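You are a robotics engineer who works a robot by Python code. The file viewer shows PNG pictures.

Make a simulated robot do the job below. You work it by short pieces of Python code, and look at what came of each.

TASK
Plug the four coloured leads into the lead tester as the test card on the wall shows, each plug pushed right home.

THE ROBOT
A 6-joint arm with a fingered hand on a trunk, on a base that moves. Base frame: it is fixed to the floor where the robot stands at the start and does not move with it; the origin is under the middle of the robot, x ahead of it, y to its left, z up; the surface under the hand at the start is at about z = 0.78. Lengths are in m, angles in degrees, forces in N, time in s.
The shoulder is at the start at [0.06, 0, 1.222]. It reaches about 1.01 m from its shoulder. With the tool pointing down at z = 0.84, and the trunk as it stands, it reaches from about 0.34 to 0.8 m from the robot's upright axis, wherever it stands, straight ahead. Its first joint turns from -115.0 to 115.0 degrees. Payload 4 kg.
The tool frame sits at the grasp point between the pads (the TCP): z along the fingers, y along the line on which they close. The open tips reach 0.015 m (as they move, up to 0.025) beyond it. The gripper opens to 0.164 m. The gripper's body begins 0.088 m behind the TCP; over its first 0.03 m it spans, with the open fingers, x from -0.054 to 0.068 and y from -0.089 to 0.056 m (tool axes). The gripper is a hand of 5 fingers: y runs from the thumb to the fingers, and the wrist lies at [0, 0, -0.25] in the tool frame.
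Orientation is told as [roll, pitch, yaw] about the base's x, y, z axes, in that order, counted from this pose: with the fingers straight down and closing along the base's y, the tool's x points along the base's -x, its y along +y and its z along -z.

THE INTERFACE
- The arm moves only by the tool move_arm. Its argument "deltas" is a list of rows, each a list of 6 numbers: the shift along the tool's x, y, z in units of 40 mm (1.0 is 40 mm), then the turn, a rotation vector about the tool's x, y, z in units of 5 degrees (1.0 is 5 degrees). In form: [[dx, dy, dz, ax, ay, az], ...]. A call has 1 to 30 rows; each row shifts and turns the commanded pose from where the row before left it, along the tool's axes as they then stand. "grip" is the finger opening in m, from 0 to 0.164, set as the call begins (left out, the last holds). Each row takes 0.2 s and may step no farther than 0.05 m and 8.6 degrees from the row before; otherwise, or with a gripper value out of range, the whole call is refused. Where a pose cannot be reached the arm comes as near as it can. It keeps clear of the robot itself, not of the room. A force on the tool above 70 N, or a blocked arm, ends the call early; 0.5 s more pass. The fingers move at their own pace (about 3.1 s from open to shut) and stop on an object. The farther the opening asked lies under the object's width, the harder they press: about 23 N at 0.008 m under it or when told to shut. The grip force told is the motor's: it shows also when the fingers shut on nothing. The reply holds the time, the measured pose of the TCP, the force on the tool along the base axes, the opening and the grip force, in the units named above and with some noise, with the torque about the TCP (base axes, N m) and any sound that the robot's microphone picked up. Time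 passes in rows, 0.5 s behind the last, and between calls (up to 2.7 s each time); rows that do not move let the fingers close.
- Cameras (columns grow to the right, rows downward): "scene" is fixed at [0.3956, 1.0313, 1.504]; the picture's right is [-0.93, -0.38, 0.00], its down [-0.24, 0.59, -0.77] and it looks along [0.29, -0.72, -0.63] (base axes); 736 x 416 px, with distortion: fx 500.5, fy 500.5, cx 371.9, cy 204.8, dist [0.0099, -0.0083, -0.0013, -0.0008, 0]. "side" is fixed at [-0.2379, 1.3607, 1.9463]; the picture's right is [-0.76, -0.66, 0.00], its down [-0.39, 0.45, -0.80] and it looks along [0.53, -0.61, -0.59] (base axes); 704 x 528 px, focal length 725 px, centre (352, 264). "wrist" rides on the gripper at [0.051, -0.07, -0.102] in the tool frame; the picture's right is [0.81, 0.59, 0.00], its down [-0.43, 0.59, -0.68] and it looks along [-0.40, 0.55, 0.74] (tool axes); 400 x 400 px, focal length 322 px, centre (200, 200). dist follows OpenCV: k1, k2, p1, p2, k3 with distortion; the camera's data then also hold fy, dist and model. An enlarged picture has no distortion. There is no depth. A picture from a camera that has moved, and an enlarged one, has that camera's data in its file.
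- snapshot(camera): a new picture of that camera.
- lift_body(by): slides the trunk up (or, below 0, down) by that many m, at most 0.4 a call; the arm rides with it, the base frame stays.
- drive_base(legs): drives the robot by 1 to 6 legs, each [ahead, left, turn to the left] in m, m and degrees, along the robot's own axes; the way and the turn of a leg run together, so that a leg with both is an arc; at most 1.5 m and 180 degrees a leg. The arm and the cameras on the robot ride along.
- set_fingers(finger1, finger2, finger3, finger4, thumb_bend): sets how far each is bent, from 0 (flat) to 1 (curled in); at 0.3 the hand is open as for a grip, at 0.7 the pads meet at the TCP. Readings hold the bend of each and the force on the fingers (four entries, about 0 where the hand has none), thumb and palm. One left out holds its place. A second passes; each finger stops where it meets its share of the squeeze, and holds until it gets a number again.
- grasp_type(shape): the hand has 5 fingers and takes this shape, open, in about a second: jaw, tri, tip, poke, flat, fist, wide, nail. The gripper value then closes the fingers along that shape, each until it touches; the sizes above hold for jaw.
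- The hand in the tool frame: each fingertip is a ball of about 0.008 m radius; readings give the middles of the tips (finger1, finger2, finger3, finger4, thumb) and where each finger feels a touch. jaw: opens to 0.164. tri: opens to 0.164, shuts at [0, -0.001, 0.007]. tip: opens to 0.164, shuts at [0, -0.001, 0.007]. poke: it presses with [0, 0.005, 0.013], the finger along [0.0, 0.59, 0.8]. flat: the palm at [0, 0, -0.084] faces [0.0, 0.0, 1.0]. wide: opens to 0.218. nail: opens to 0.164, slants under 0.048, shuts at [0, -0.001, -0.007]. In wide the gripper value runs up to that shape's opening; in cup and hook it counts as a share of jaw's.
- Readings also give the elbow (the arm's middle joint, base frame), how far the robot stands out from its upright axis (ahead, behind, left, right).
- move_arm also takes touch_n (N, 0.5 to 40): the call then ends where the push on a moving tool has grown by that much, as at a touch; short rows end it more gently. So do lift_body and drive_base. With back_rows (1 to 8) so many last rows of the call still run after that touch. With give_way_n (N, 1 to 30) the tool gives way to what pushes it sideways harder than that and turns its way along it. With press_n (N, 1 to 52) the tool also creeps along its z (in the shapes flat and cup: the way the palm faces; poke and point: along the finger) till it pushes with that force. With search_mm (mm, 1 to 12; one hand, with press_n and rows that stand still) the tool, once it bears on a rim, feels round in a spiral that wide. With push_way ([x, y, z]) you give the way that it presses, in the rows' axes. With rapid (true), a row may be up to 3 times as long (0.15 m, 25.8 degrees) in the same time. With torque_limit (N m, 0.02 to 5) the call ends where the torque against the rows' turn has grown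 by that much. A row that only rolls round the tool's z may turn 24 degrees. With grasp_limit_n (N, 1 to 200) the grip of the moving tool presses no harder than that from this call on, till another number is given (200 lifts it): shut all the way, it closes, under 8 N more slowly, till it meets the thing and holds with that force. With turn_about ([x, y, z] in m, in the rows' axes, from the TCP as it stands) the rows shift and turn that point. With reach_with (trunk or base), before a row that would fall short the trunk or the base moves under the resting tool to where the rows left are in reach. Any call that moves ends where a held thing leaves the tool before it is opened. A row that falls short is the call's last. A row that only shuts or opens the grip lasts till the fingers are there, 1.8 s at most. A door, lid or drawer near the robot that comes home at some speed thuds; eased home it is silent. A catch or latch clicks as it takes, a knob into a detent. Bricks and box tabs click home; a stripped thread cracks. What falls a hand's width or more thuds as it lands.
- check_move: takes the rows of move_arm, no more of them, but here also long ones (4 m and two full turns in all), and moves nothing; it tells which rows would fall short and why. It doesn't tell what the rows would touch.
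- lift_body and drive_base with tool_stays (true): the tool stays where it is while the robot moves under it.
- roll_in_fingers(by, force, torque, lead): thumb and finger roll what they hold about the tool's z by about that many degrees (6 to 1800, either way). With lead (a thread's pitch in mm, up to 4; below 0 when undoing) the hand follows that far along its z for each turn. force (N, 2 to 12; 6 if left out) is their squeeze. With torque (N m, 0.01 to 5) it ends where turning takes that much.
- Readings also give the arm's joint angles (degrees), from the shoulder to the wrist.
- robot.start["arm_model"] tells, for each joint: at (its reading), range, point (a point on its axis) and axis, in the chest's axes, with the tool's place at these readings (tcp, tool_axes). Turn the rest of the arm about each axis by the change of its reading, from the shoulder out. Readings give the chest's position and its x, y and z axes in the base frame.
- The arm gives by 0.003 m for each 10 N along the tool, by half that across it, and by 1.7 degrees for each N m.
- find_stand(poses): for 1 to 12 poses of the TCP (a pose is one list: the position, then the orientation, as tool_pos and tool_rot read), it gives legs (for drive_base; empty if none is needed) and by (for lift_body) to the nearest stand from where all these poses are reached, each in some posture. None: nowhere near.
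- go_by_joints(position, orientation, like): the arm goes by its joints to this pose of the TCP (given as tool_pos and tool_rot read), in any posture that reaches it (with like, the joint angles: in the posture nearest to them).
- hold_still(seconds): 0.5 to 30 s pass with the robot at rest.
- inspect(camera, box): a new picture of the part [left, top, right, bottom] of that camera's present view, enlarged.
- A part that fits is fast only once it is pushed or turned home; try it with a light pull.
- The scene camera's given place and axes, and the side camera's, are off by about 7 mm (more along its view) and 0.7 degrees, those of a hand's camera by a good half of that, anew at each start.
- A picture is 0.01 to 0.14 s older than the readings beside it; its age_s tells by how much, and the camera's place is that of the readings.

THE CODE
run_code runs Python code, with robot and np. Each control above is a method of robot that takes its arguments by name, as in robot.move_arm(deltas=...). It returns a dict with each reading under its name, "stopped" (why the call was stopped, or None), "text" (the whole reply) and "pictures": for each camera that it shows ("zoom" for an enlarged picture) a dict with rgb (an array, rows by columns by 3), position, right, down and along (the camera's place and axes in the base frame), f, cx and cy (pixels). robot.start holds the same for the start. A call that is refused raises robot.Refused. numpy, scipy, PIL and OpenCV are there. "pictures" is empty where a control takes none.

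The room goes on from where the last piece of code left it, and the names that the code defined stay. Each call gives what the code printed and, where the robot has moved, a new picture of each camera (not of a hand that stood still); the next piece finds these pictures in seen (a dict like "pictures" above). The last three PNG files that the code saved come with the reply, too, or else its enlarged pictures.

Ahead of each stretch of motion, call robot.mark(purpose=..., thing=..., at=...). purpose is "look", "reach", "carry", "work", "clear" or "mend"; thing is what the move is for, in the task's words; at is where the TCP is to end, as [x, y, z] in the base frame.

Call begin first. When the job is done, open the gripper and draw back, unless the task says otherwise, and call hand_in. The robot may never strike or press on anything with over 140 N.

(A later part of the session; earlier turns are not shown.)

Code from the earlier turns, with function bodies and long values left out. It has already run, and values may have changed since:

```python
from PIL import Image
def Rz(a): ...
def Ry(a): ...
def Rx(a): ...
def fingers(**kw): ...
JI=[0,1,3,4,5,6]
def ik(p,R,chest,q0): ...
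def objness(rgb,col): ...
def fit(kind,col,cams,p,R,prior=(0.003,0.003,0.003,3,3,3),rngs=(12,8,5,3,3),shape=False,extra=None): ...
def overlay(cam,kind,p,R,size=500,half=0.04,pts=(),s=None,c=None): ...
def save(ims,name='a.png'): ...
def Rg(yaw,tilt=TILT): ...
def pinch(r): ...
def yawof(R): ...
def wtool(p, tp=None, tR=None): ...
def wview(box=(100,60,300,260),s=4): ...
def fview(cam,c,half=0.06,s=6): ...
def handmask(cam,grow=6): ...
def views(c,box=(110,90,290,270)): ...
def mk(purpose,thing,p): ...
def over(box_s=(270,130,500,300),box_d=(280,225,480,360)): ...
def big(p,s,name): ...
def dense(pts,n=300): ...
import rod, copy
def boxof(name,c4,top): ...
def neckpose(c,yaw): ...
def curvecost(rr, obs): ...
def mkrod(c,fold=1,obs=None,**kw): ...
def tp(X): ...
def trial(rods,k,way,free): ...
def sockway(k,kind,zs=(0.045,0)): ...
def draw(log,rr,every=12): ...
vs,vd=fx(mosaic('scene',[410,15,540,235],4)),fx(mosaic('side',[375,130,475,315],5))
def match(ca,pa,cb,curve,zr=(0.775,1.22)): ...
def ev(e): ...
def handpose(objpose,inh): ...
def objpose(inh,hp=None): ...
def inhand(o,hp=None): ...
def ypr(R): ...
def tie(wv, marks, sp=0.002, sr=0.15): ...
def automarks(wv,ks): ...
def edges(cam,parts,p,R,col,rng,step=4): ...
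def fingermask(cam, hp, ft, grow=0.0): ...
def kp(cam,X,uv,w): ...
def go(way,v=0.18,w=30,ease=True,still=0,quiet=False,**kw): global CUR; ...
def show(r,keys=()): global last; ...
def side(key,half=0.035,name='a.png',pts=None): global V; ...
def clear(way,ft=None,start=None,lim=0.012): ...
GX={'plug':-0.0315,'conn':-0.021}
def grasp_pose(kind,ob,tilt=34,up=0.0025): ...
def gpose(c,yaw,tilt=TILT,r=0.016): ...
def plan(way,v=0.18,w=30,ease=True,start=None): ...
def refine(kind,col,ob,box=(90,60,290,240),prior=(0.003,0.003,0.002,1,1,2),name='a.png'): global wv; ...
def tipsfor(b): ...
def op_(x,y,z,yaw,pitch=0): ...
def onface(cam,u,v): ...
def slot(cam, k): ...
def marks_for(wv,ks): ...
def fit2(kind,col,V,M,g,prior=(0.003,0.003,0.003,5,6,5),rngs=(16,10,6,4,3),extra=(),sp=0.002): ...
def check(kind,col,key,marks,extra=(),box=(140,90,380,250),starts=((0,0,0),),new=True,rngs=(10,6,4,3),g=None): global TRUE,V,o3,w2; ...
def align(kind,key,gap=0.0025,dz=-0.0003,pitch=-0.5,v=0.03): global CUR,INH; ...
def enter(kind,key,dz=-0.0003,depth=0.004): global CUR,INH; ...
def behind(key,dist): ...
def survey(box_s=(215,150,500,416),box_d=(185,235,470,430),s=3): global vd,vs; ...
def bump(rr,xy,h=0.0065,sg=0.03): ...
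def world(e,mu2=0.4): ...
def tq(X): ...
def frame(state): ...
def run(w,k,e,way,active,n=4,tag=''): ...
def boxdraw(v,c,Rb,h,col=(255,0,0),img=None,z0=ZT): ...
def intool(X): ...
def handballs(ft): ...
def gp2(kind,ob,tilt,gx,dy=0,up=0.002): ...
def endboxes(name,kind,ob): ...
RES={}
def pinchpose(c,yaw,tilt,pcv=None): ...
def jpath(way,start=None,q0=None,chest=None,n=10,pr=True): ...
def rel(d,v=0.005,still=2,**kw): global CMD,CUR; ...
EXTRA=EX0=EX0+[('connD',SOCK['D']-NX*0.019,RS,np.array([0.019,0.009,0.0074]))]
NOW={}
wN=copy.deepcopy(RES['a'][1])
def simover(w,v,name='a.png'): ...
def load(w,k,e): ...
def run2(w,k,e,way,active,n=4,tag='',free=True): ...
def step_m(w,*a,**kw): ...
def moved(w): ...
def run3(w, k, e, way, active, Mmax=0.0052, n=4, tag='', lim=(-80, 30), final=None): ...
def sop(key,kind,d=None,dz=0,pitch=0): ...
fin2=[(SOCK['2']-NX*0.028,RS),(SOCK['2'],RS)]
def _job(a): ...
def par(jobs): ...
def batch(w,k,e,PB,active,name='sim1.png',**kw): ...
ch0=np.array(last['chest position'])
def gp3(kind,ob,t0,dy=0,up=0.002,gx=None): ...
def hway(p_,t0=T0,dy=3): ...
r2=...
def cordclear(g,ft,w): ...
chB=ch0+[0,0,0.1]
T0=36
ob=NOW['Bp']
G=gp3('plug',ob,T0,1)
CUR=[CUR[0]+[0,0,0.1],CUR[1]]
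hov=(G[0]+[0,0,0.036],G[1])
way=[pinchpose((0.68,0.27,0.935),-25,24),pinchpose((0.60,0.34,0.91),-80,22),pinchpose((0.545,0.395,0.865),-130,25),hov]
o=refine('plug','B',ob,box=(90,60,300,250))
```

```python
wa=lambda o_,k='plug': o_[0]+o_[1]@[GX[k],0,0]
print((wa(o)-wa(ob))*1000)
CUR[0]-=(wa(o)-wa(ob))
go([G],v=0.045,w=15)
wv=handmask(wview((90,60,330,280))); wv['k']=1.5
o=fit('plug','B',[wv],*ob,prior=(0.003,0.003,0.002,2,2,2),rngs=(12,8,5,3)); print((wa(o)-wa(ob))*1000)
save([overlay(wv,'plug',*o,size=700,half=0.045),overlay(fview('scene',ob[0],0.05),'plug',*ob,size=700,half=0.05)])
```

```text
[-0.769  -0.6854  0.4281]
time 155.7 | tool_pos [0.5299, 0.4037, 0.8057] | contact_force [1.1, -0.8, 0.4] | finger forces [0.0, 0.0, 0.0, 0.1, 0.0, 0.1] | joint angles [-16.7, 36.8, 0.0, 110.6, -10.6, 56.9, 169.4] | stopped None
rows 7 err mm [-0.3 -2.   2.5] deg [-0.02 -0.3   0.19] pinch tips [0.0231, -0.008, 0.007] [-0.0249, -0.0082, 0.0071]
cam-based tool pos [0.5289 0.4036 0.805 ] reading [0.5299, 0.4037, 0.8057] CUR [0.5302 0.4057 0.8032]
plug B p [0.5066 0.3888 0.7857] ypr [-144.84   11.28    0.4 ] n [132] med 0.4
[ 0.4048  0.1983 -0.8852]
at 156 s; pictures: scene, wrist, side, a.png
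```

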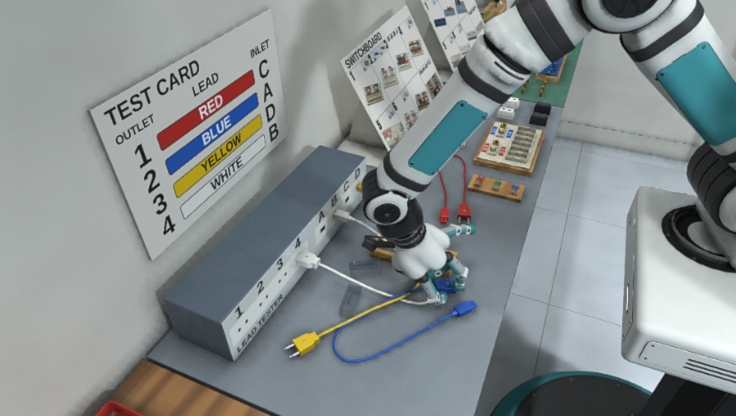

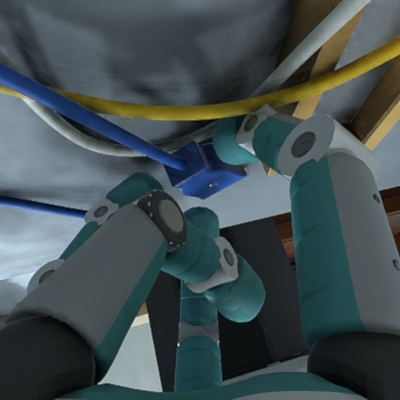

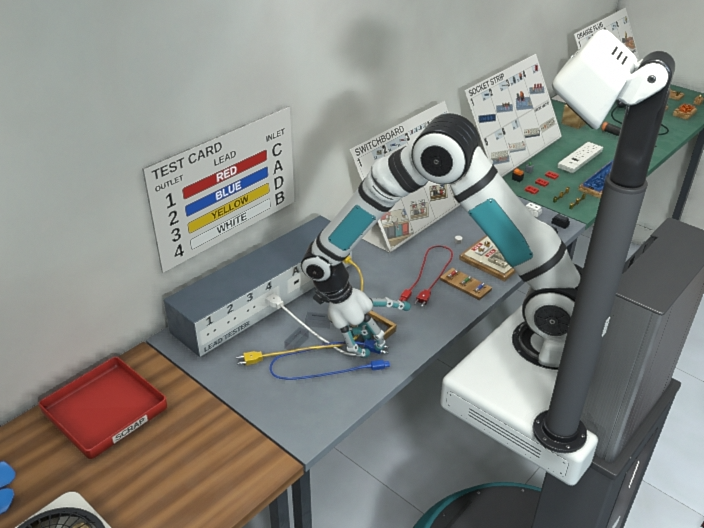

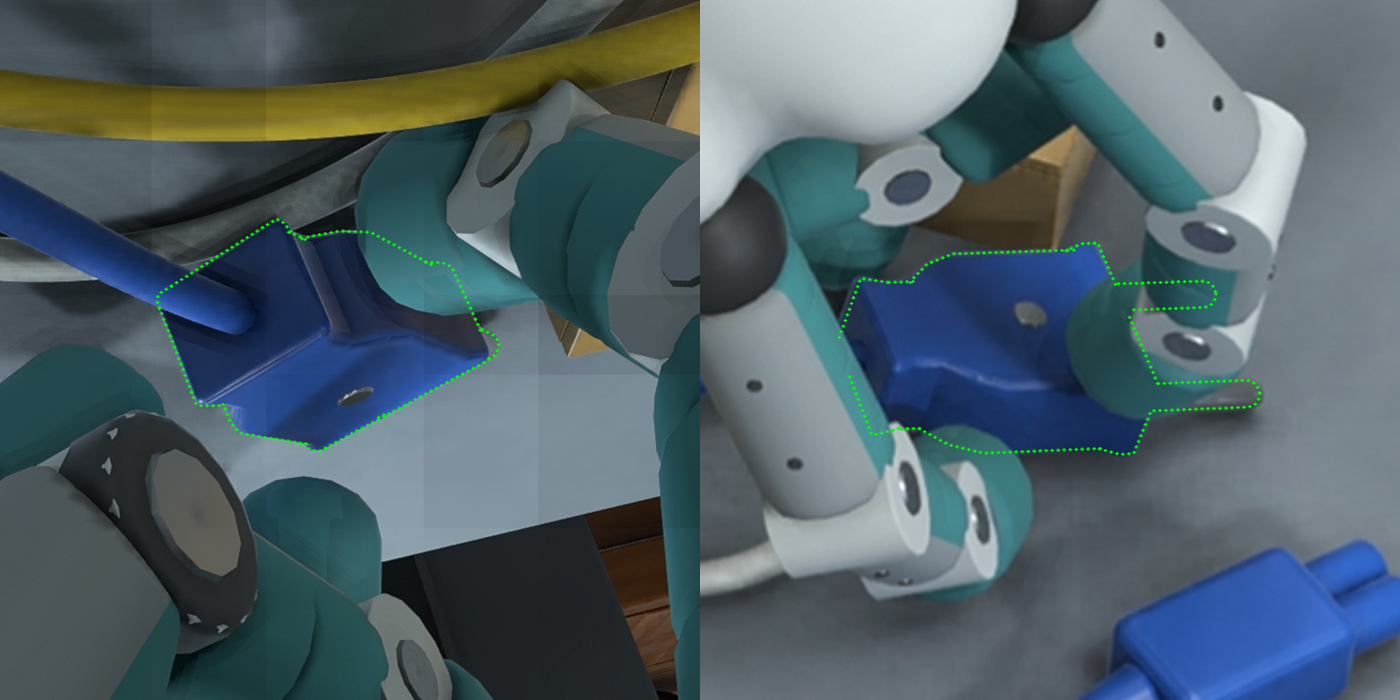

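```python
fingers(finger1=0.71,finger4=0.71,finger3=0.655)
wv=handmask(wview((120,90,300,250))); wv['k']=1.5
o=fit('plug','B',[wv],*o,prior=(0.003,0.003,0.003,4,4,4),rngs=(16,12,8,5,3)); print((wa(o)-wa(ob))*1000)
save([overlay(wv,'plug',*o,size=700,half=0.045),overlay(fview('scene',ob[0],0.05),'plug',*o,size=700,half=0.05)])
ft=np.array(last['fingertips']); I2=inhand(o); print('tips in plug frame',[np.round(I2[1].T@(ft[i]-I2[0])*1000,1) for i in(0,3,2)])
```

```text
time 157.1 | tool_pos [0.5298, 0.4037, 0.8058] | contact_force [0.3, 0.1, 0.2] | opening 0.0462 | gripper_force 3.7 | bend [0.64, 0.02, 0.69, 0.65, 1.0] | finger forces [3.1, 0.0, 0.1, 3.3, 0.0, 0.1] | fingertips [[0.0157, -0.0034, 0.0113], [0.0693, 0.0952, -0.0112], [-0.0076, 0.0116, 0.0039], [-0.0139, -0.0038, 0.0099], [-0.0003, 0.0284, -0.0405]] | stopped None | *mean force [0.03, 0.35, 0.67] | *touch [[0.0106, -0.002, 0.0115], None, None, [-0.0096, -0.0019, 0.0122], None]
cam-based tool pos [0.5282 0.4031 0.8054] reading [0.5298, 0.4037, 0.8058] CUR [0.5302 0.4057 0.8032]
plug B p [0.5062 0.3896 0.7887] ypr [-144.5     6.53    2.76] n [30] med 0.59
[ 0.25    1.3823 -0.462 ]
tips in plug frame [array([-27. ,  16.7,  -0.7]), array([-28.4, -12.9,   1. ]), array([-18.5,  -6.3,  14.2])]
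at 157 s; pictures: scene, wrist, side, a.png
```

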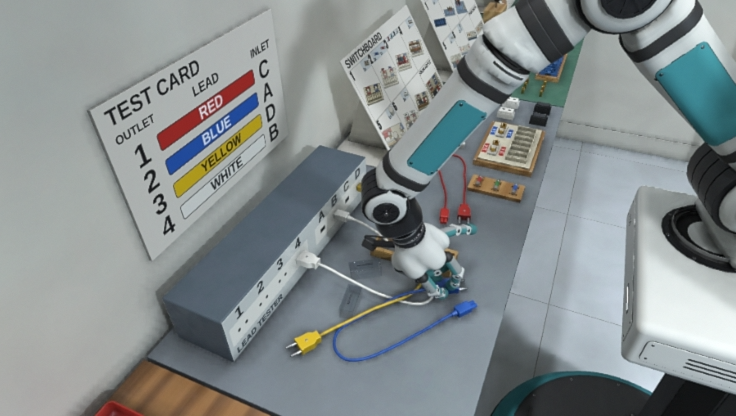

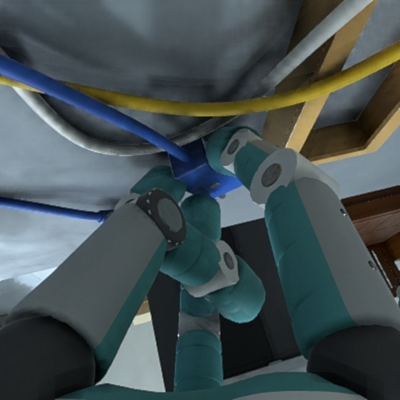

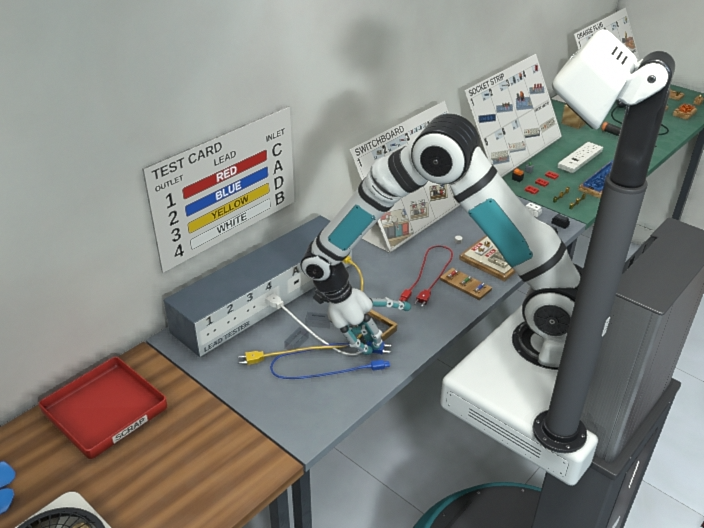

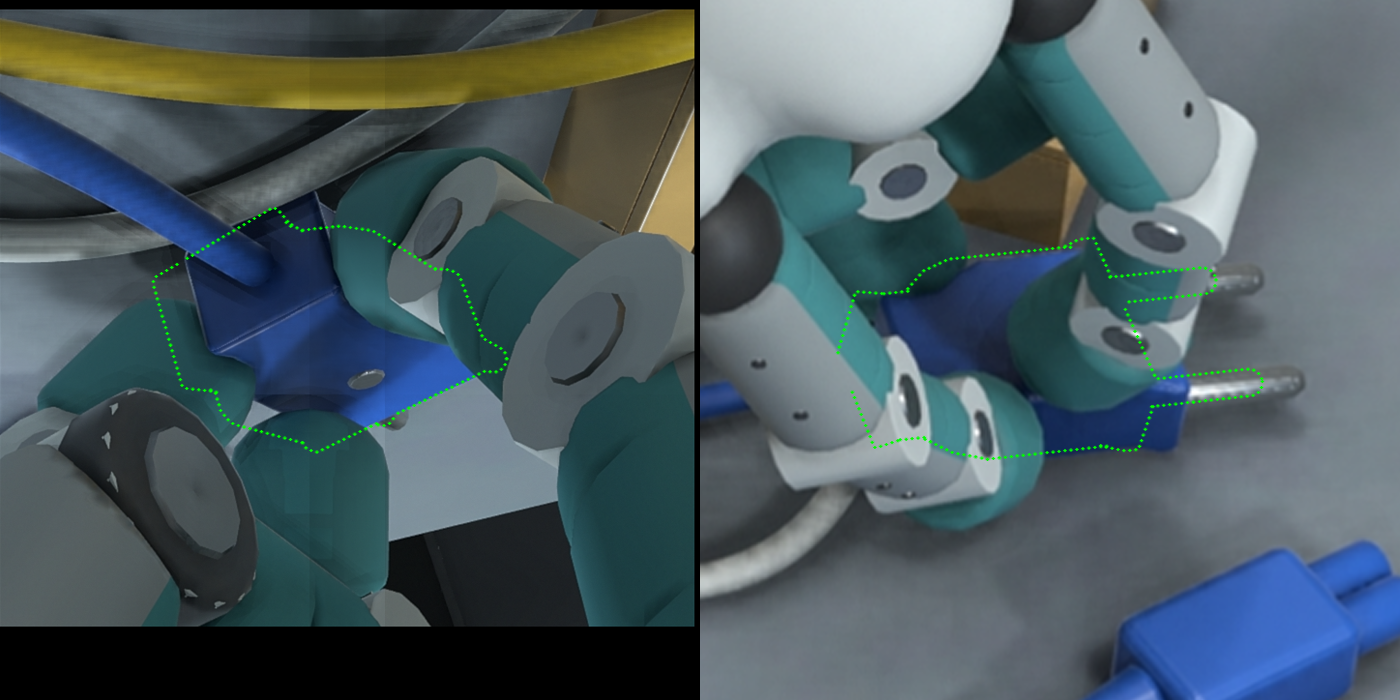

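```python
sv=handmask(fview('scene',ob[0],0.05)); dv=handmask(fview('side',ob[0],0.05))
for c_ in (sv,dv): c_['mask']|=fingermask(c_,CUR,last['fingertips'])
for d,pi in ((0.006,-3),(0.005,-6),(0.007,0)):
    g=(ob[0]+ob[1]@[d,0,0.0],ob[1]@Ry(pi))
    o=fit('plug','B',[wv,sv,dv],*g,prior=(0.003,0.003,0.003,4,4,4),rngs=(16,12,8,5,3))
    ft=np.array(last['fingertips']); I2=inhand(o); print('tips in plug frame',[np.round(I2[1].T@(ft[i]-I2[0])*1000,1) for i in(0,3,2)])
save([overlay(c_,'plug',*o,size=600,half=0.045) for c_ in (wv,sv,dv)])
```

```text
plug B p [0.5019 0.3852 0.786 ] ypr [-145.28    4.37    3.04] n [56, 56, 82] med 0.58
tips in plug frame [array([-33.4,  15.3,   2.5]), array([-34.4, -14.2,   4.5]), array([-24.1,  -7.5,  17.2])]
plug B p [0.5018 0.3853 0.7859] ypr [-146.16    4.03    2.96] n [56, 56, 85] med 0.83
tips in plug frame [array([-33.8,  15. ,   2.7]), array([-34.3, -14.6,   4.8]), array([-24. ,  -7.7,  17.4])]
plug B p [0.5018 0.3853 0.7857] ypr [-144.95    8.11    3.57] n [34, 56, 76] med 0.52
tips in plug frame [array([-33.6,  15.6,   0.4]), array([-34.8, -13.9,   2.6]), array([-25.3,  -7.1,  15.9])]
at 157 s; pictures: a.png
```

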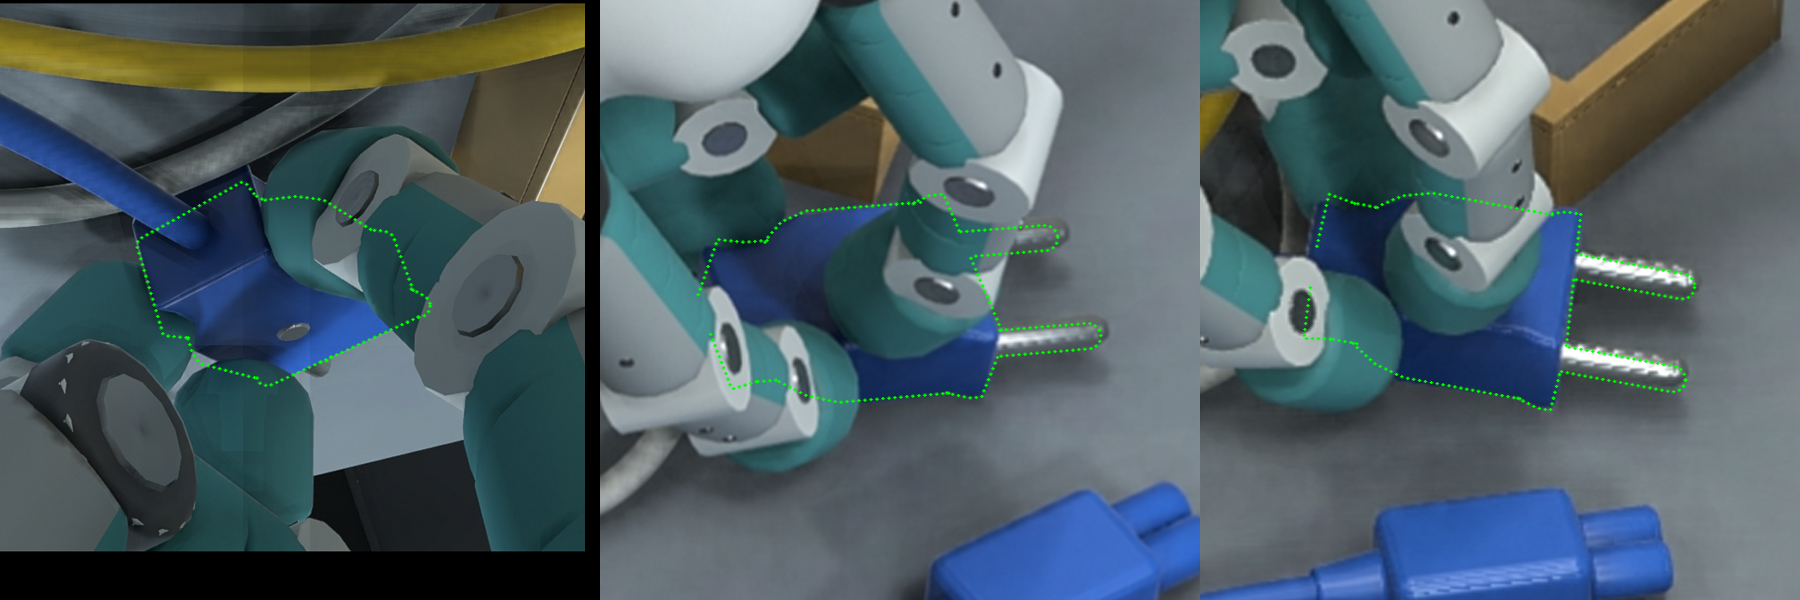

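```python
fingers(finger1=0.72,finger4=0.72)
wv=handmask(wview((120,90,300,250))); wv['k']=1.5
sv=handmask(fview('scene',ob[0],0.05)); dv=handmask(fview('side',ob[0],0.05))
for c_ in (sv,dv): c_['mask']|=fingermask(c_,CUR,last['fingertips'])
g=(np.array([0.5015,0.385,0.786]),Rz(-145.3)@Ry(4.4)@Rx(3))
o=fit('plug','B',[wv],*g,prior=(0.002,0.002,0.002,3,3,3),rngs=(20,16,12,8,5,3))
o2=fit('plug','B',[sv,dv],*g,prior=(0.002,0.002,0.002,3,3,3),rngs=(12,8,5,3))
ft=np.array(last['fingertips']); I2=inhand(o); print('tips in plug frame',[np.round(I2[1].T@(ft[i]-I2[0])*1000,1) for i in(0,3,2)])
save([overlay(wv,'plug',*o,size=600,half=0.045)]+[overlay(c_,'plug',*o2,size=600,half=0.045) for c_ in (sv,dv)])
```

```text
time 158.5 | tool_pos [0.53, 0.4033, 0.8055] | contact_force [0.4, -1.3, 0.7] | opening 0.0454 | gripper_force 6.0 | bend [0.65, 0.02, 0.66, 0.65, 1.0] | finger forces [5.8, 0.1, 0.9, 5.1, 0.0, 0.0] | fingertips [[0.016, -0.0024, 0.01], [0.0693, 0.0952, -0.0112], [-0.0107, 0.0147, 0.0043], [-0.0147, -0.0032, 0.01], [-0.0003, 0.0284, -0.0405]] | stopped None | *mean force [0.03, 0.07, 0.34] | *touch [[0.0087, -0.0022, 0.0113], None, [-0.0116, 0.0094, 0.0135], [-0.0089, -0.0018, 0.0109], None]
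cam-based tool pos [0.5278 0.4037 0.8056] reading [0.53, 0.4033, 0.8055] CUR [0.5302 0.4057 0.8032]
plug B p [0.5015 0.3858 0.7858] ypr [-145.81    4.72    2.74] n [50] med 0.68
plug B p [0.502  0.3849 0.7864] ypr [-144.28    4.45    3.12] n [51, 76] med 0.61
tips in plug frame [array([-33.4,  16.1,   4.2]), array([-33.7, -14.6,   4.7]), array([-21.2, -10. ,  18.5])]
at 158 s; pictures: scene, wrist, side, a.png
```

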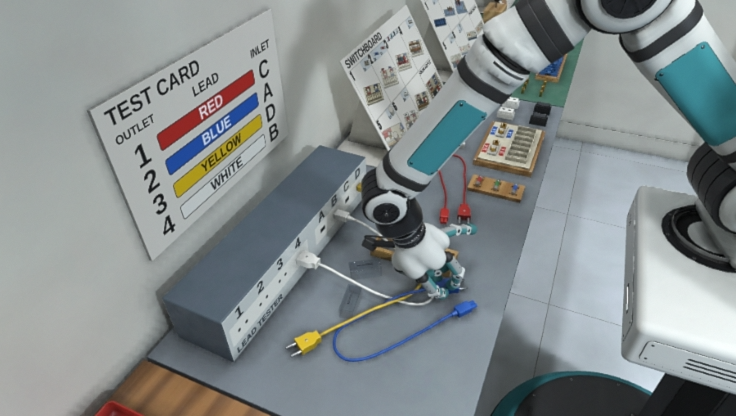

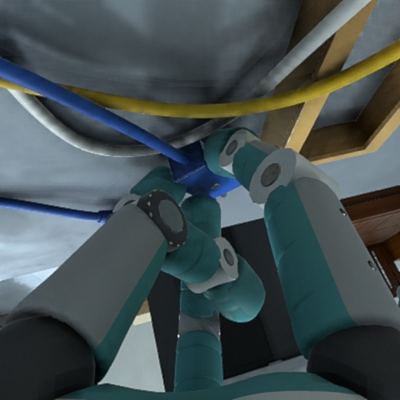

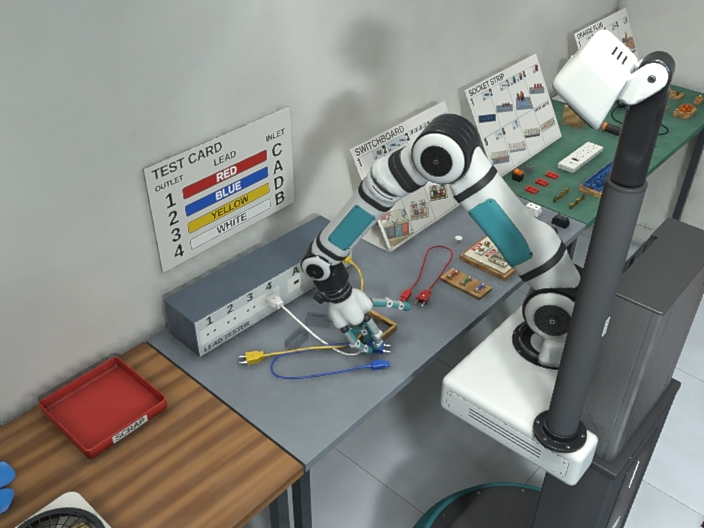

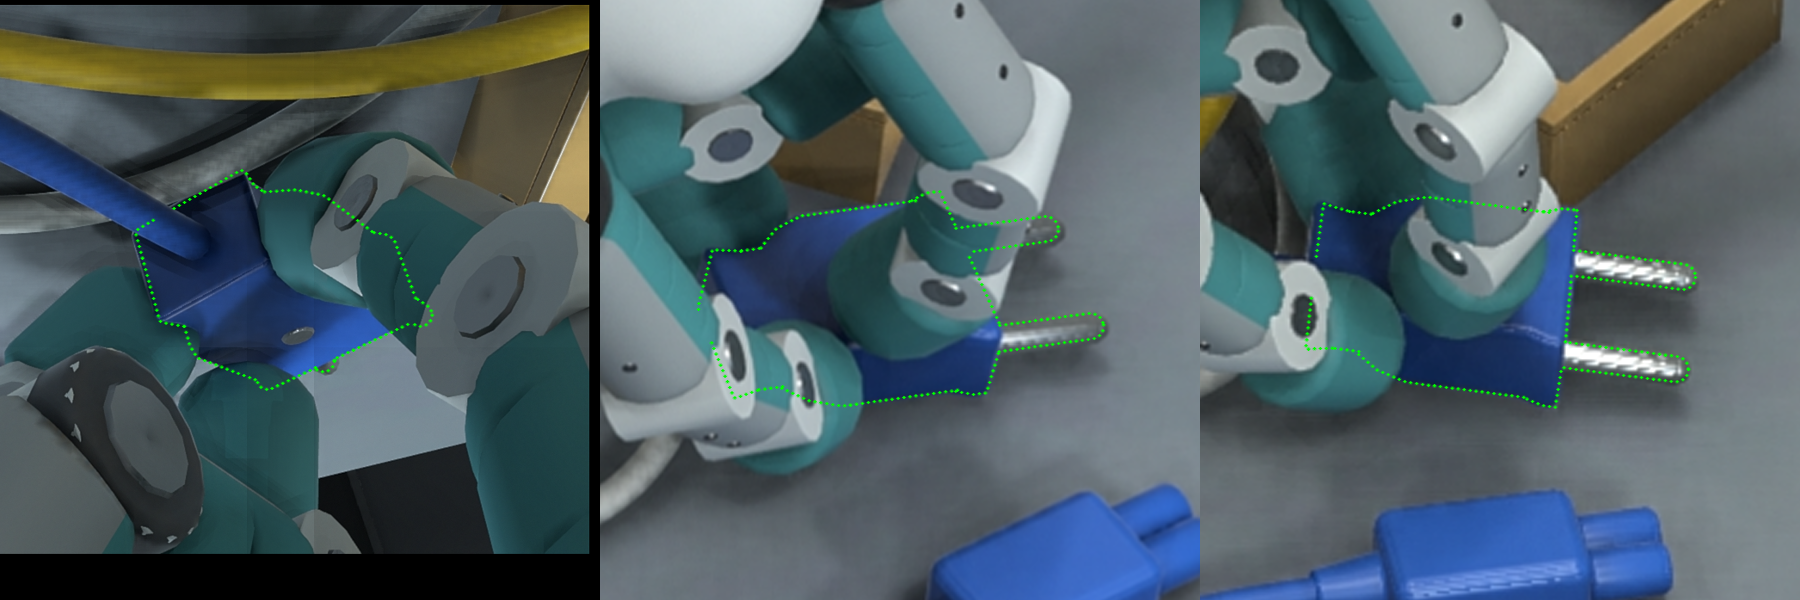

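```python
pcw=CUR[0]+CUR[1]@np.array([0.0006,-0.003,0.010]); Rn=Rg(-145,31)
tgt=(pcw+Rz(-145)@[0.003,0,0]+[0,0,-0.0042]-Rn@np.array([0.0006,-0.003,0.010]),Rn)
print(pcw,tgt[0]-CUR[0])
go([tgt],v=0.012,w=10,quiet=True,touch_n=7)
wv=handmask(wview((120,90,300,250))); wv['k']=1.5
sv=handmask(fview('scene',ob[0],0.05)); dv=handmask(fview('side',ob[0],0.05))
for c_ in (sv,dv): c_['mask']|=fingermask(c_,CUR,last['fingertips'])
g=(np.array([0.5015,0.385,0.7865])+Rz(-145)@[0.003,0,0],Rz(-145.3)@Ry(0.5))
o=fit('plug','B',[wv],*g,prior=(0.002,0.002,0.002,3,3,3),rngs=(20,16,12,8,5,3))
o2=fit('plug','B',[sv,dv],*g,prior=(0.002,0.002,0.002,3,3,3),rngs=(12,8,5,3))
ft=np.array(last['fingertips']); I2=inhand(o); print('tips in plug frame',[np.round(I2[1].T@(ft[i]-I2[0])*1000,1) for i in(0,3,2)])
save([overlay(wv,'plug',*o,size=600,half=0.045)]+[overlay(c_,'plug',*o2,size=600,half=0.045) for c_ in (sv,dv)])
```

```text
[0.5293 0.4041 0.7929] [-0.0016 -0.0013 -0.0044]
time 160.0 | tool_pos [0.5298, 0.4029, 0.8033] | contact_force [1.9, 0.4, 5.5] | finger forces [5.5, 0.0, 5.7, 5.9, 0.0, 0.0] | joint angles [-16.9, 40.8, 0.0, 105.9, -10.4, 63.2, 168.7] | stopped None | *touch [[0.0091, -0.0015, 0.0108], None, [-0.0121, 0.0098, 0.0154], [-0.0084, -0.0025, 0.011], None]
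rows 5 err mm [ 1.2 -1.5  4.5] deg [ 0.06 -0.08  0.1 ] pinch tips [0.016, -0.0024, 0.01] [-0.0149, -0.0042, 0.0097]
cam-based tool pos [0.528  0.4044 0.8039] reading [0.5298, 0.4029, 0.8033] CUR [0.5286 0.4044 0.7988]
plug B p [0.499  0.3841 0.7842] ypr [-144.98    4.13    1.11] n [38] med 0.3
plug B p [0.4999 0.3843 0.7861] ypr [-145.22    0.16    0.27] n [54, 84] med 0.68
tips in plug frame [array([-33. ,  16.4,   2.1]), array([-34.7, -14.5,   1.9]), array([-21.4,  -8. ,  14.8])]
at 160 s; pictures: scene, wrist, side, a.png
```

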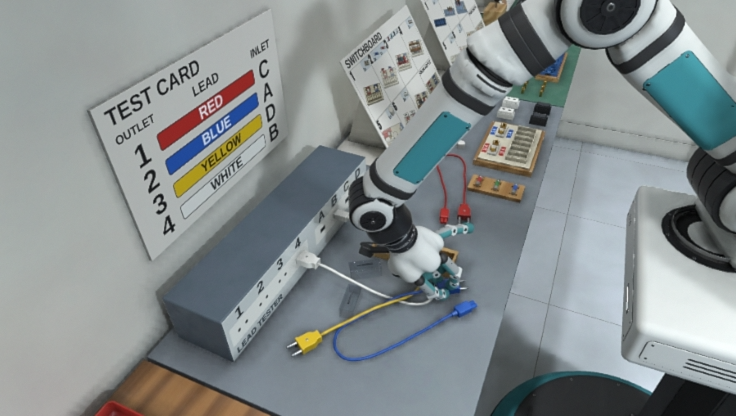

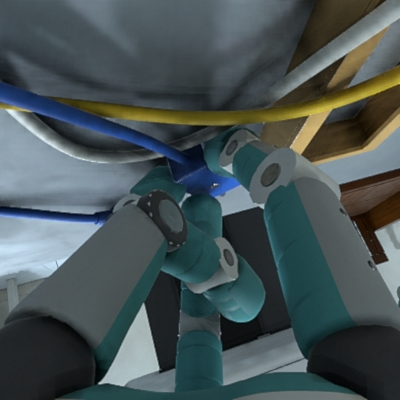

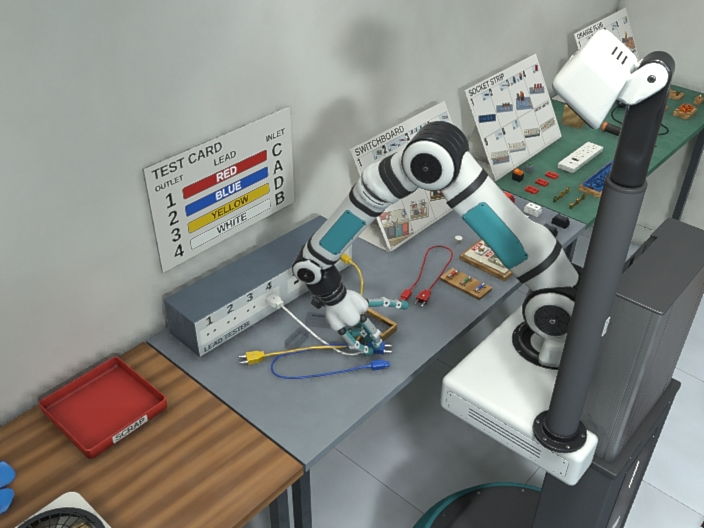

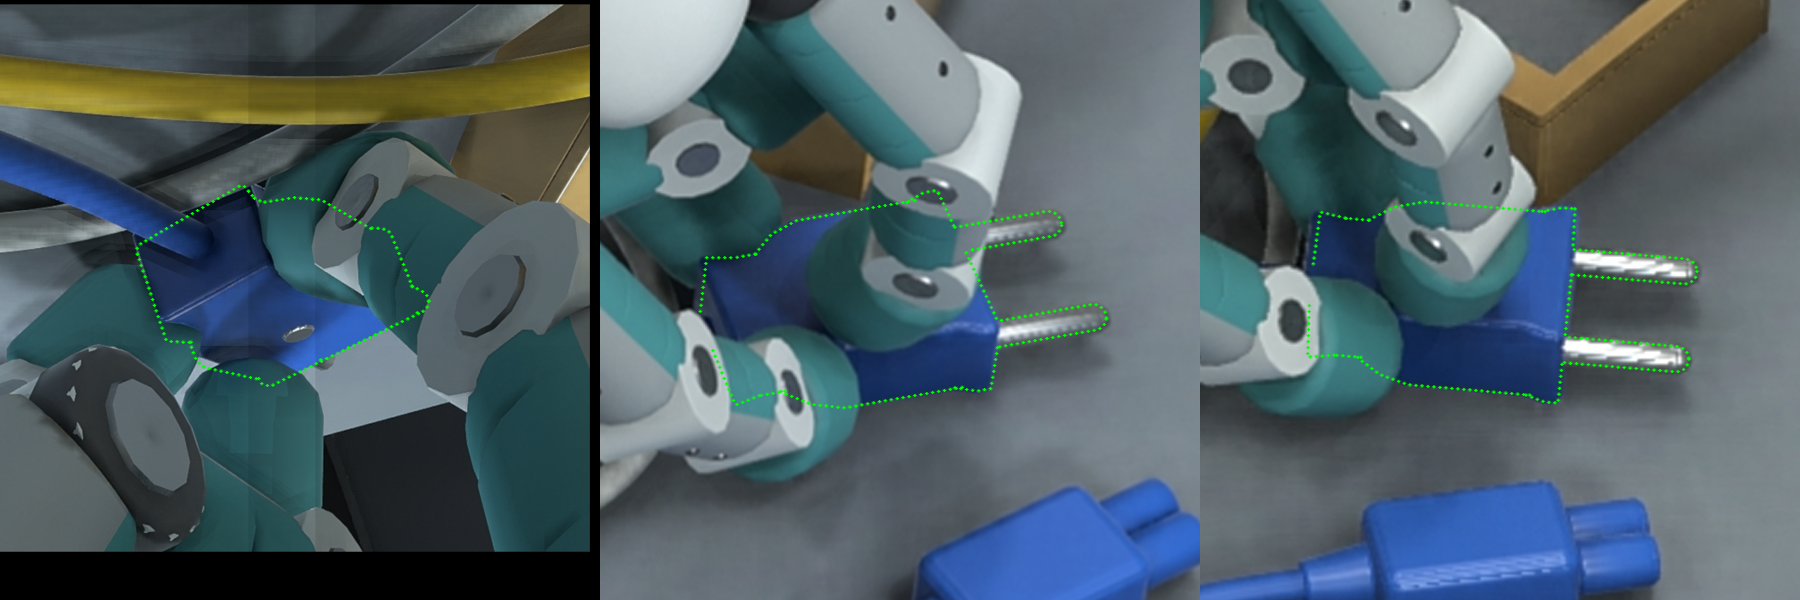

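```python
EXTRA=EX0
pcv=np.array([0.0006,-0.003,0.010])
def hp(q,t0): return pinchpose(q[:3],q[3],t0-q[4],pcv)
way=[hp(q,33) for q in [(0.534,0.412,0.83,-144,4)]+r2[1:]]
Q=jpath(way,n=14); clear(way)
print(robot.check_move(deltas=plan(way,0.14,34))['text'].split('\n')[0])
```

```text
[-17  41 106 -10  63 169] 
[-19  33 106 -12  68 164] 
[-22  30 107 -17  71 156] 
[-24  30 103 -24  74 148] 
[-27  34  98 -31  75 142] 
[-29  39  92 -40  77 138] 
[-31  44  88 -50  78 134] 
[-34  49  84 -60  78 133] 
[-38  51  86 -70  75 134] 
[-42  51  92 -78  68 139] 
[-42  46 100 -85  57 139] 
[-40  41 107 -92  44 139] 
[-36  38 108 -88  31 126] 
[-31  38 105 -67  20  94] 
clearance mm {'table/f1': 4.3, 'table/f4': 4.6, 'frame/f1': 6.8}
every row is in reach
at 160 s; pictures: scene, wrist, side
```

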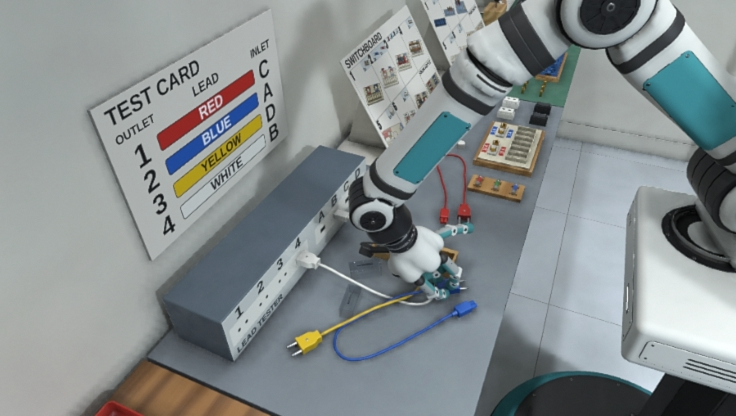

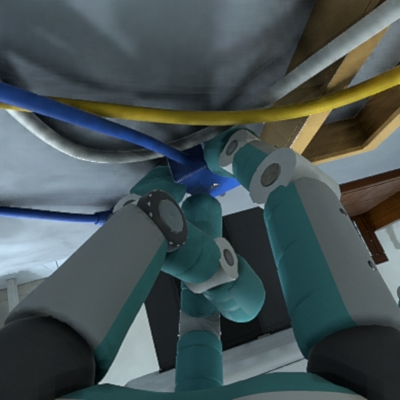

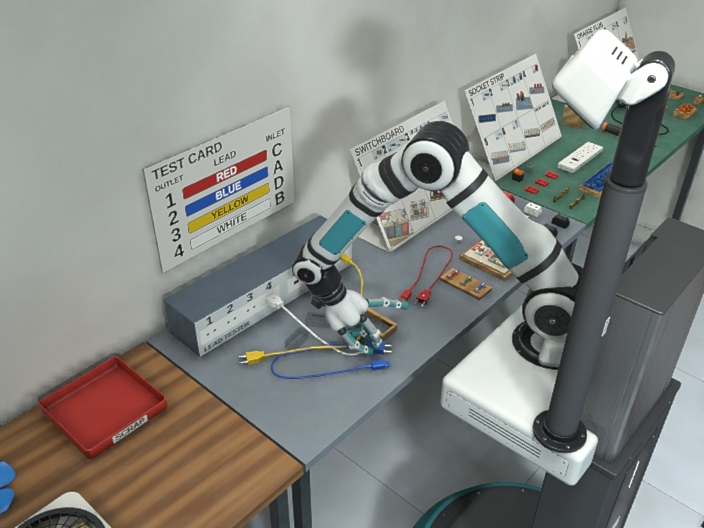

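```python
mk('carry','blue lead plug to outlet 2',way[-1][0])
go(way[:4],v=0.10,w=24)
survey(s=3)
```

```text
time 164.2 | tool_pos [0.6892, 0.4438, 0.9335] | contact_force [-0.5, -0.4, -0.3] | finger forces [5.7, 0.1, 0.4, 5.4, 0.0, 0.0] | joint angles [-30.9, 42.4, 0.0, 88.6, -48.0, 78.2, 134.2] | stopped None | *touch [[0.0094, -0.0025, 0.0111], None, [-0.0148, 0.0123, 0.0163], [-0.0099, -0.0031, 0.0105], None]
rows 19 err mm [ 0.8 -1.9  4.9] deg [ 0.02 -0.1  -0.2 ] pinch tips [0.016, -0.0024, 0.01] [-0.0149, -0.0042, 0.0097]
at 164 s; pictures: scene, wrist, side, a.png, b.png
```

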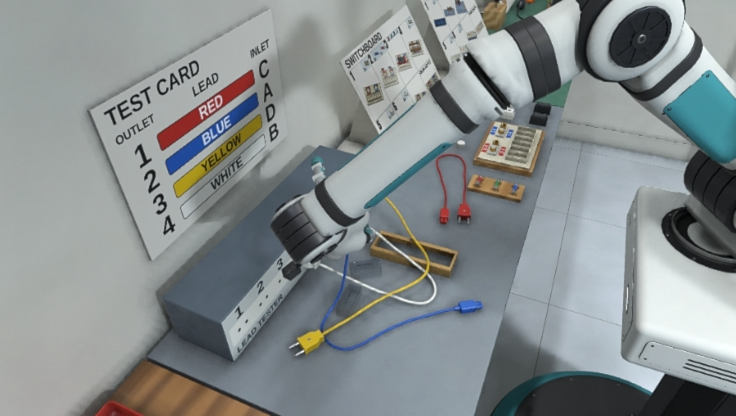

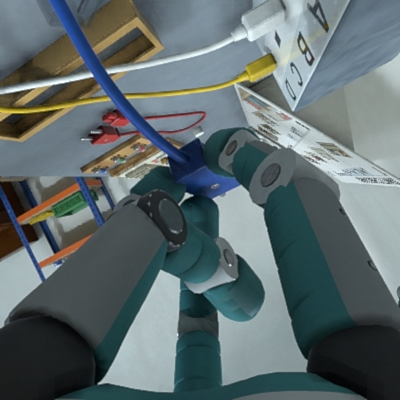

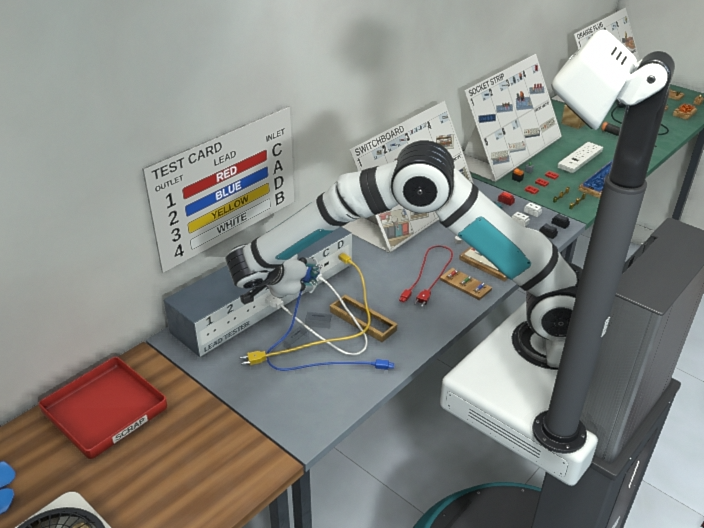

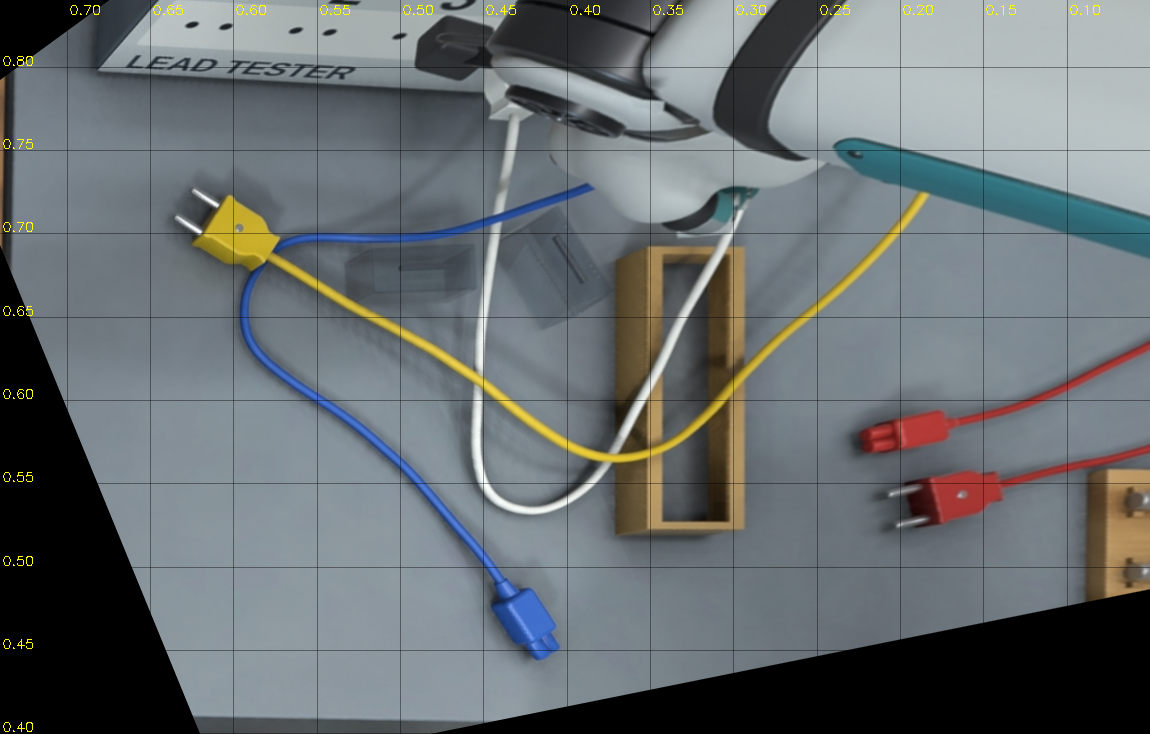

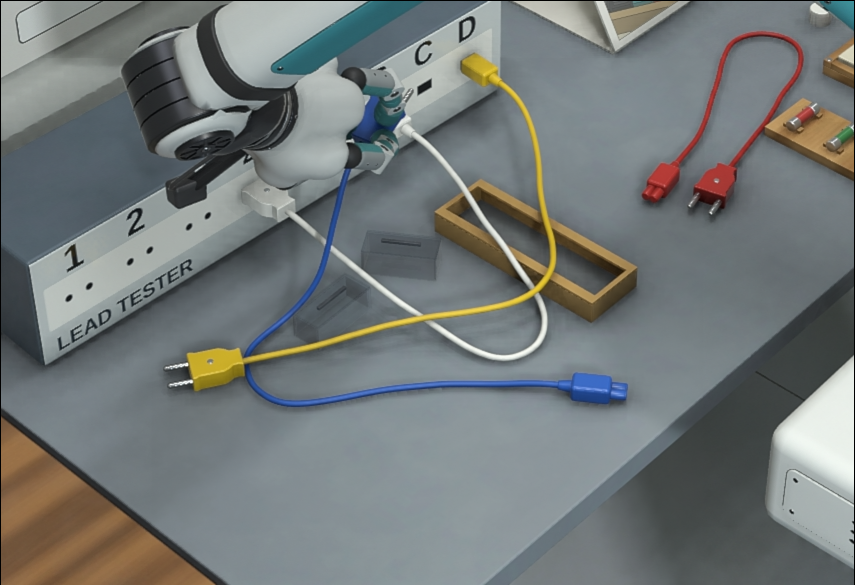

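```python
ims=[]
for mu,mu2 in ((0.45,0.4),(0.55,0.55)):
    w_=copy.deepcopy(wN); w_.mu2=mu2
    for s in w_.r.values(): s.mu=mu
    wh,im=run3(w_,'B','plug',r2[:4],'YB',Mmax=0.02,n=2,stop=-5,tag=str((mu,mu2))); RES['half',mu]=wh
    simover(wh,vd,'c.png'); ims.append(np.array(Image.open('c.png')))
Image.fromarray(np.concatenate(ims,1)).save('a.png')
```

```text
(0.45, 0.4) 13s moved {'cov1': (np.float64(1.2), -6.6)} end load [-2.3 -4.8  2.9]
    slip[max torque]: 0[ 0 -4  2] 0[-1 -7  2] 0[-1 -7 -1] 0[-3 -6  4]
    Y plug [0.702 0.614 0.787] [62.2  6.3  0.4] min x 0.557
    B conn [0.473 0.432 0.787] [-147.4   -2.9   -2.7] min x 0.460
(0.55, 0.55) 14s moved {'cov1': (np.float64(1.1), -6.2)} end load [-2.2 -5.2  2. ]
    slip[max torque]: 0[ 0 -4  2] 0[-1 -7  2] 0[-1 -7 -1] 0[-1 -6 -2]
    Y plug [0.708 0.615 0.786] [58.9  7.4  0.3] min x 0.560
    B conn [0.465 0.429 0.787] [-153.2   -2.8   -2.4] min x 0.459
at 164 s; pictures: c.png, a.png
```

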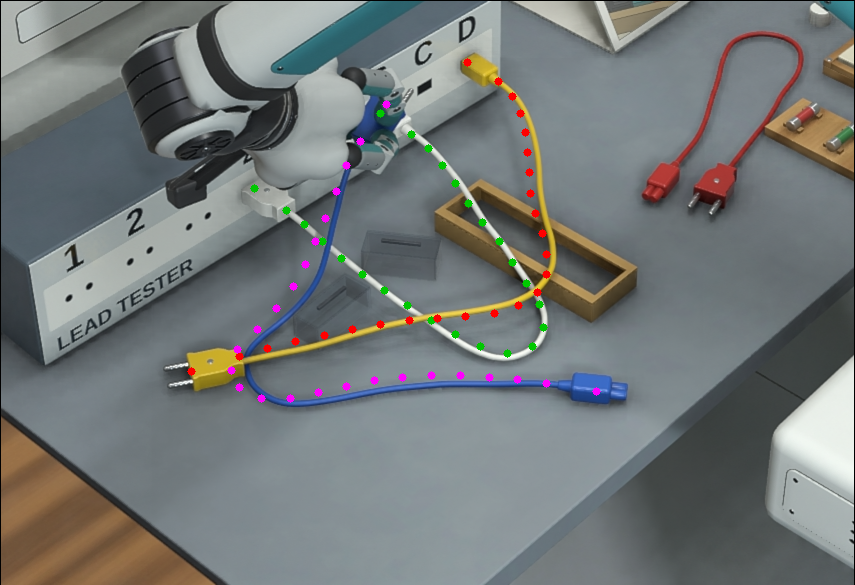

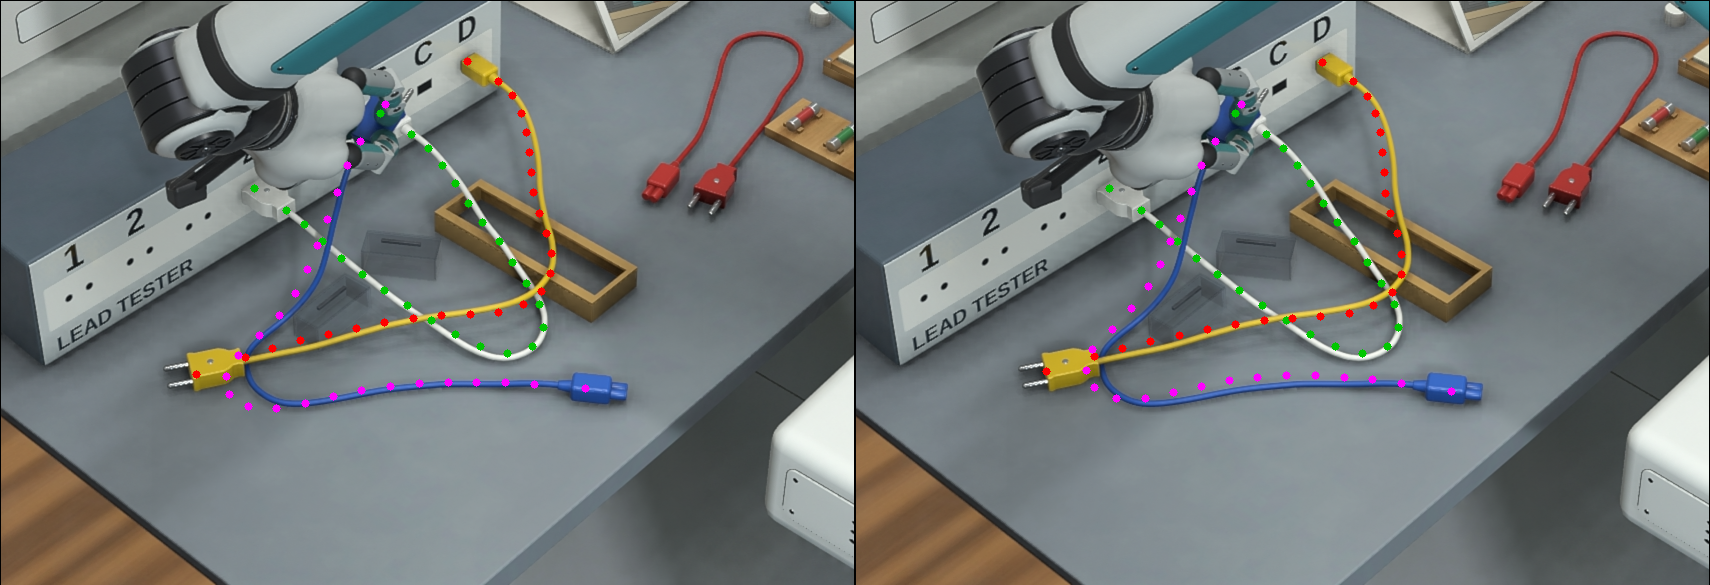

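```python
s=wN.r['Y']; m=s.cB==0; print(s.cB[:4],s.ca[:4],s.cb[:4],s.cr[:4])
def square(s):
    keep=s.cB!=0; A=[];B=[];r=[]
    for z in(-0.0047,0.0047):
        A.append([0.036,-0.0068,z]);B.append([0.036,0.0068,z]);r.append(0.0022)
        for y in(-1,1): A.append([0.034,y*0.006,z]);B.append([0.002,y*0.0115,z]);r.append(0.0022)
    A.append([0.030,0,0]);B.append([0.006,0,0]);r.append(0.0068)
    A.append([0.036,-0.0068,0]);B.append([0.036,0.0068,0]);r.append(0.0022)
    s.cB=np.r_[np.zeros(len(A),int),s.cB[keep]]; s.ca=np.r_[np.array(A),s.ca[keep]]; s.cb=np.r_[np.array(B),s.cb[keep]]; s.cr=np.r_[r,s.cr[keep]]
w_=copy.deepcopy(wN); square(w_.r['Y']); w_.mu2=0.45
for s in w_.r.values(): s.mu=0.5
wh,im=run3(w_,'B','plug',[q[:2]+(q[2]+0.003,q[3],q[4]+3) for q in r2[:4]],'YB',Mmax=0.02,n=2,stop=-5,tag='sq'); simover(wh,vd,'c.png')
tail=[sop('2','plug',pitch=-1)]
PB={'r2':r2[4:],
    't':[(0.745,0.47,0.915,-72,-35),(0.755,0.53,0.89,-65,-38),(0.735,0.565,0.86,-50,-30),(0.725,0.58,0.845,-25,-15)]+tail,
    'u':[(0.73,0.47,0.90,-80,-35),(0.735,0.525,0.875,-75,-35),(0.725,0.565,0.85,-55,-25),(0.725,0.58,0.84,-25,-12)]+tail}
batch(wh,'B','plug',PB,'YB',Mmax=0.012,n=5,final=fin2,stop=-5)
```

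```text
[0 0 1 2] [[-0.006   0.0065  0.    ]
 [-0.006  -0.0065  0.    ]
 [ 0.      0.      0.    ]
 [ 0.      0.      0.    ]] [[ 0.031   0.002   0.    ]
 [ 0.031  -0.002   0.    ]
 [ 0.0219  0.      0.    ]
 [ 0.0219  0.      0.    ]] [0.007  0.007  0.0026 0.0026]
sq 11s moved {'cov1': (np.float64(1.0), -5.2)} end load [-0.7  2.8 -1.4]
    slip[max torque]: 0[ 0 -5  3] 0[-1 -8  2] 0[-1 -7 -1] 0[-1 -7 -1]
    Y plug [0.708 0.615 0.786] [59.2  1.2  0.9] min x 0.558
    B conn [0.462 0.43  0.786] [-159.8    1.4   -5. ] min x 0.459
r2 10s moved {'cov1': (np.float64(1.0), -5.2)} end load [ 2.8 13.1  3. ]
    slip[max torque]: 0[-1  9 -6] 11[ 2 13 -7] 19[ 2 13  4] 19[ 2 12  3]
    Y plug [0.655 0.635 0.785] [79.5  1.2  2.9] min x 0.556
    B conn [0.489 0.418 0.787] [-132.4   -1.5 -179.4] min x 0.462
t 8s moved {'cov1': (np.float64(1.0), -5.2)} end load [-0.9 -2.8  2.1]
    slip[max torque]: 0[ -1 -10  -7] 0[  1 -10  -1] 0[ 1 -5  1] 0[ 1 -3  3] 0[-1 -3  3]
    Y plug [0.535 0.659 0.786] [107.2   0.7  -0.8] min x 0.504
    B conn [0.509 0.35  0.787] [-108.6   -1.8   -1. ] min x 0.462
u 9s moved {'cov1': (np.float64(1.0), -5.2)} end load [-0.9 -2.8  2.1]
    slip[max torque]: 0[-1 -8 -9] 0[ 1 -8 -4] 0[ 1 -4 -3] 0[ 1 -3  3] 0[-1 -3  3]
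    Y plug [0.536 0.659 0.786] [106.9   0.7  -0.8] min x 0.503
    B conn [0.511 0.35  0.787] [-107.5   -1.3    0.1] min x 0.462
at 164 s; pictures: c.png
```

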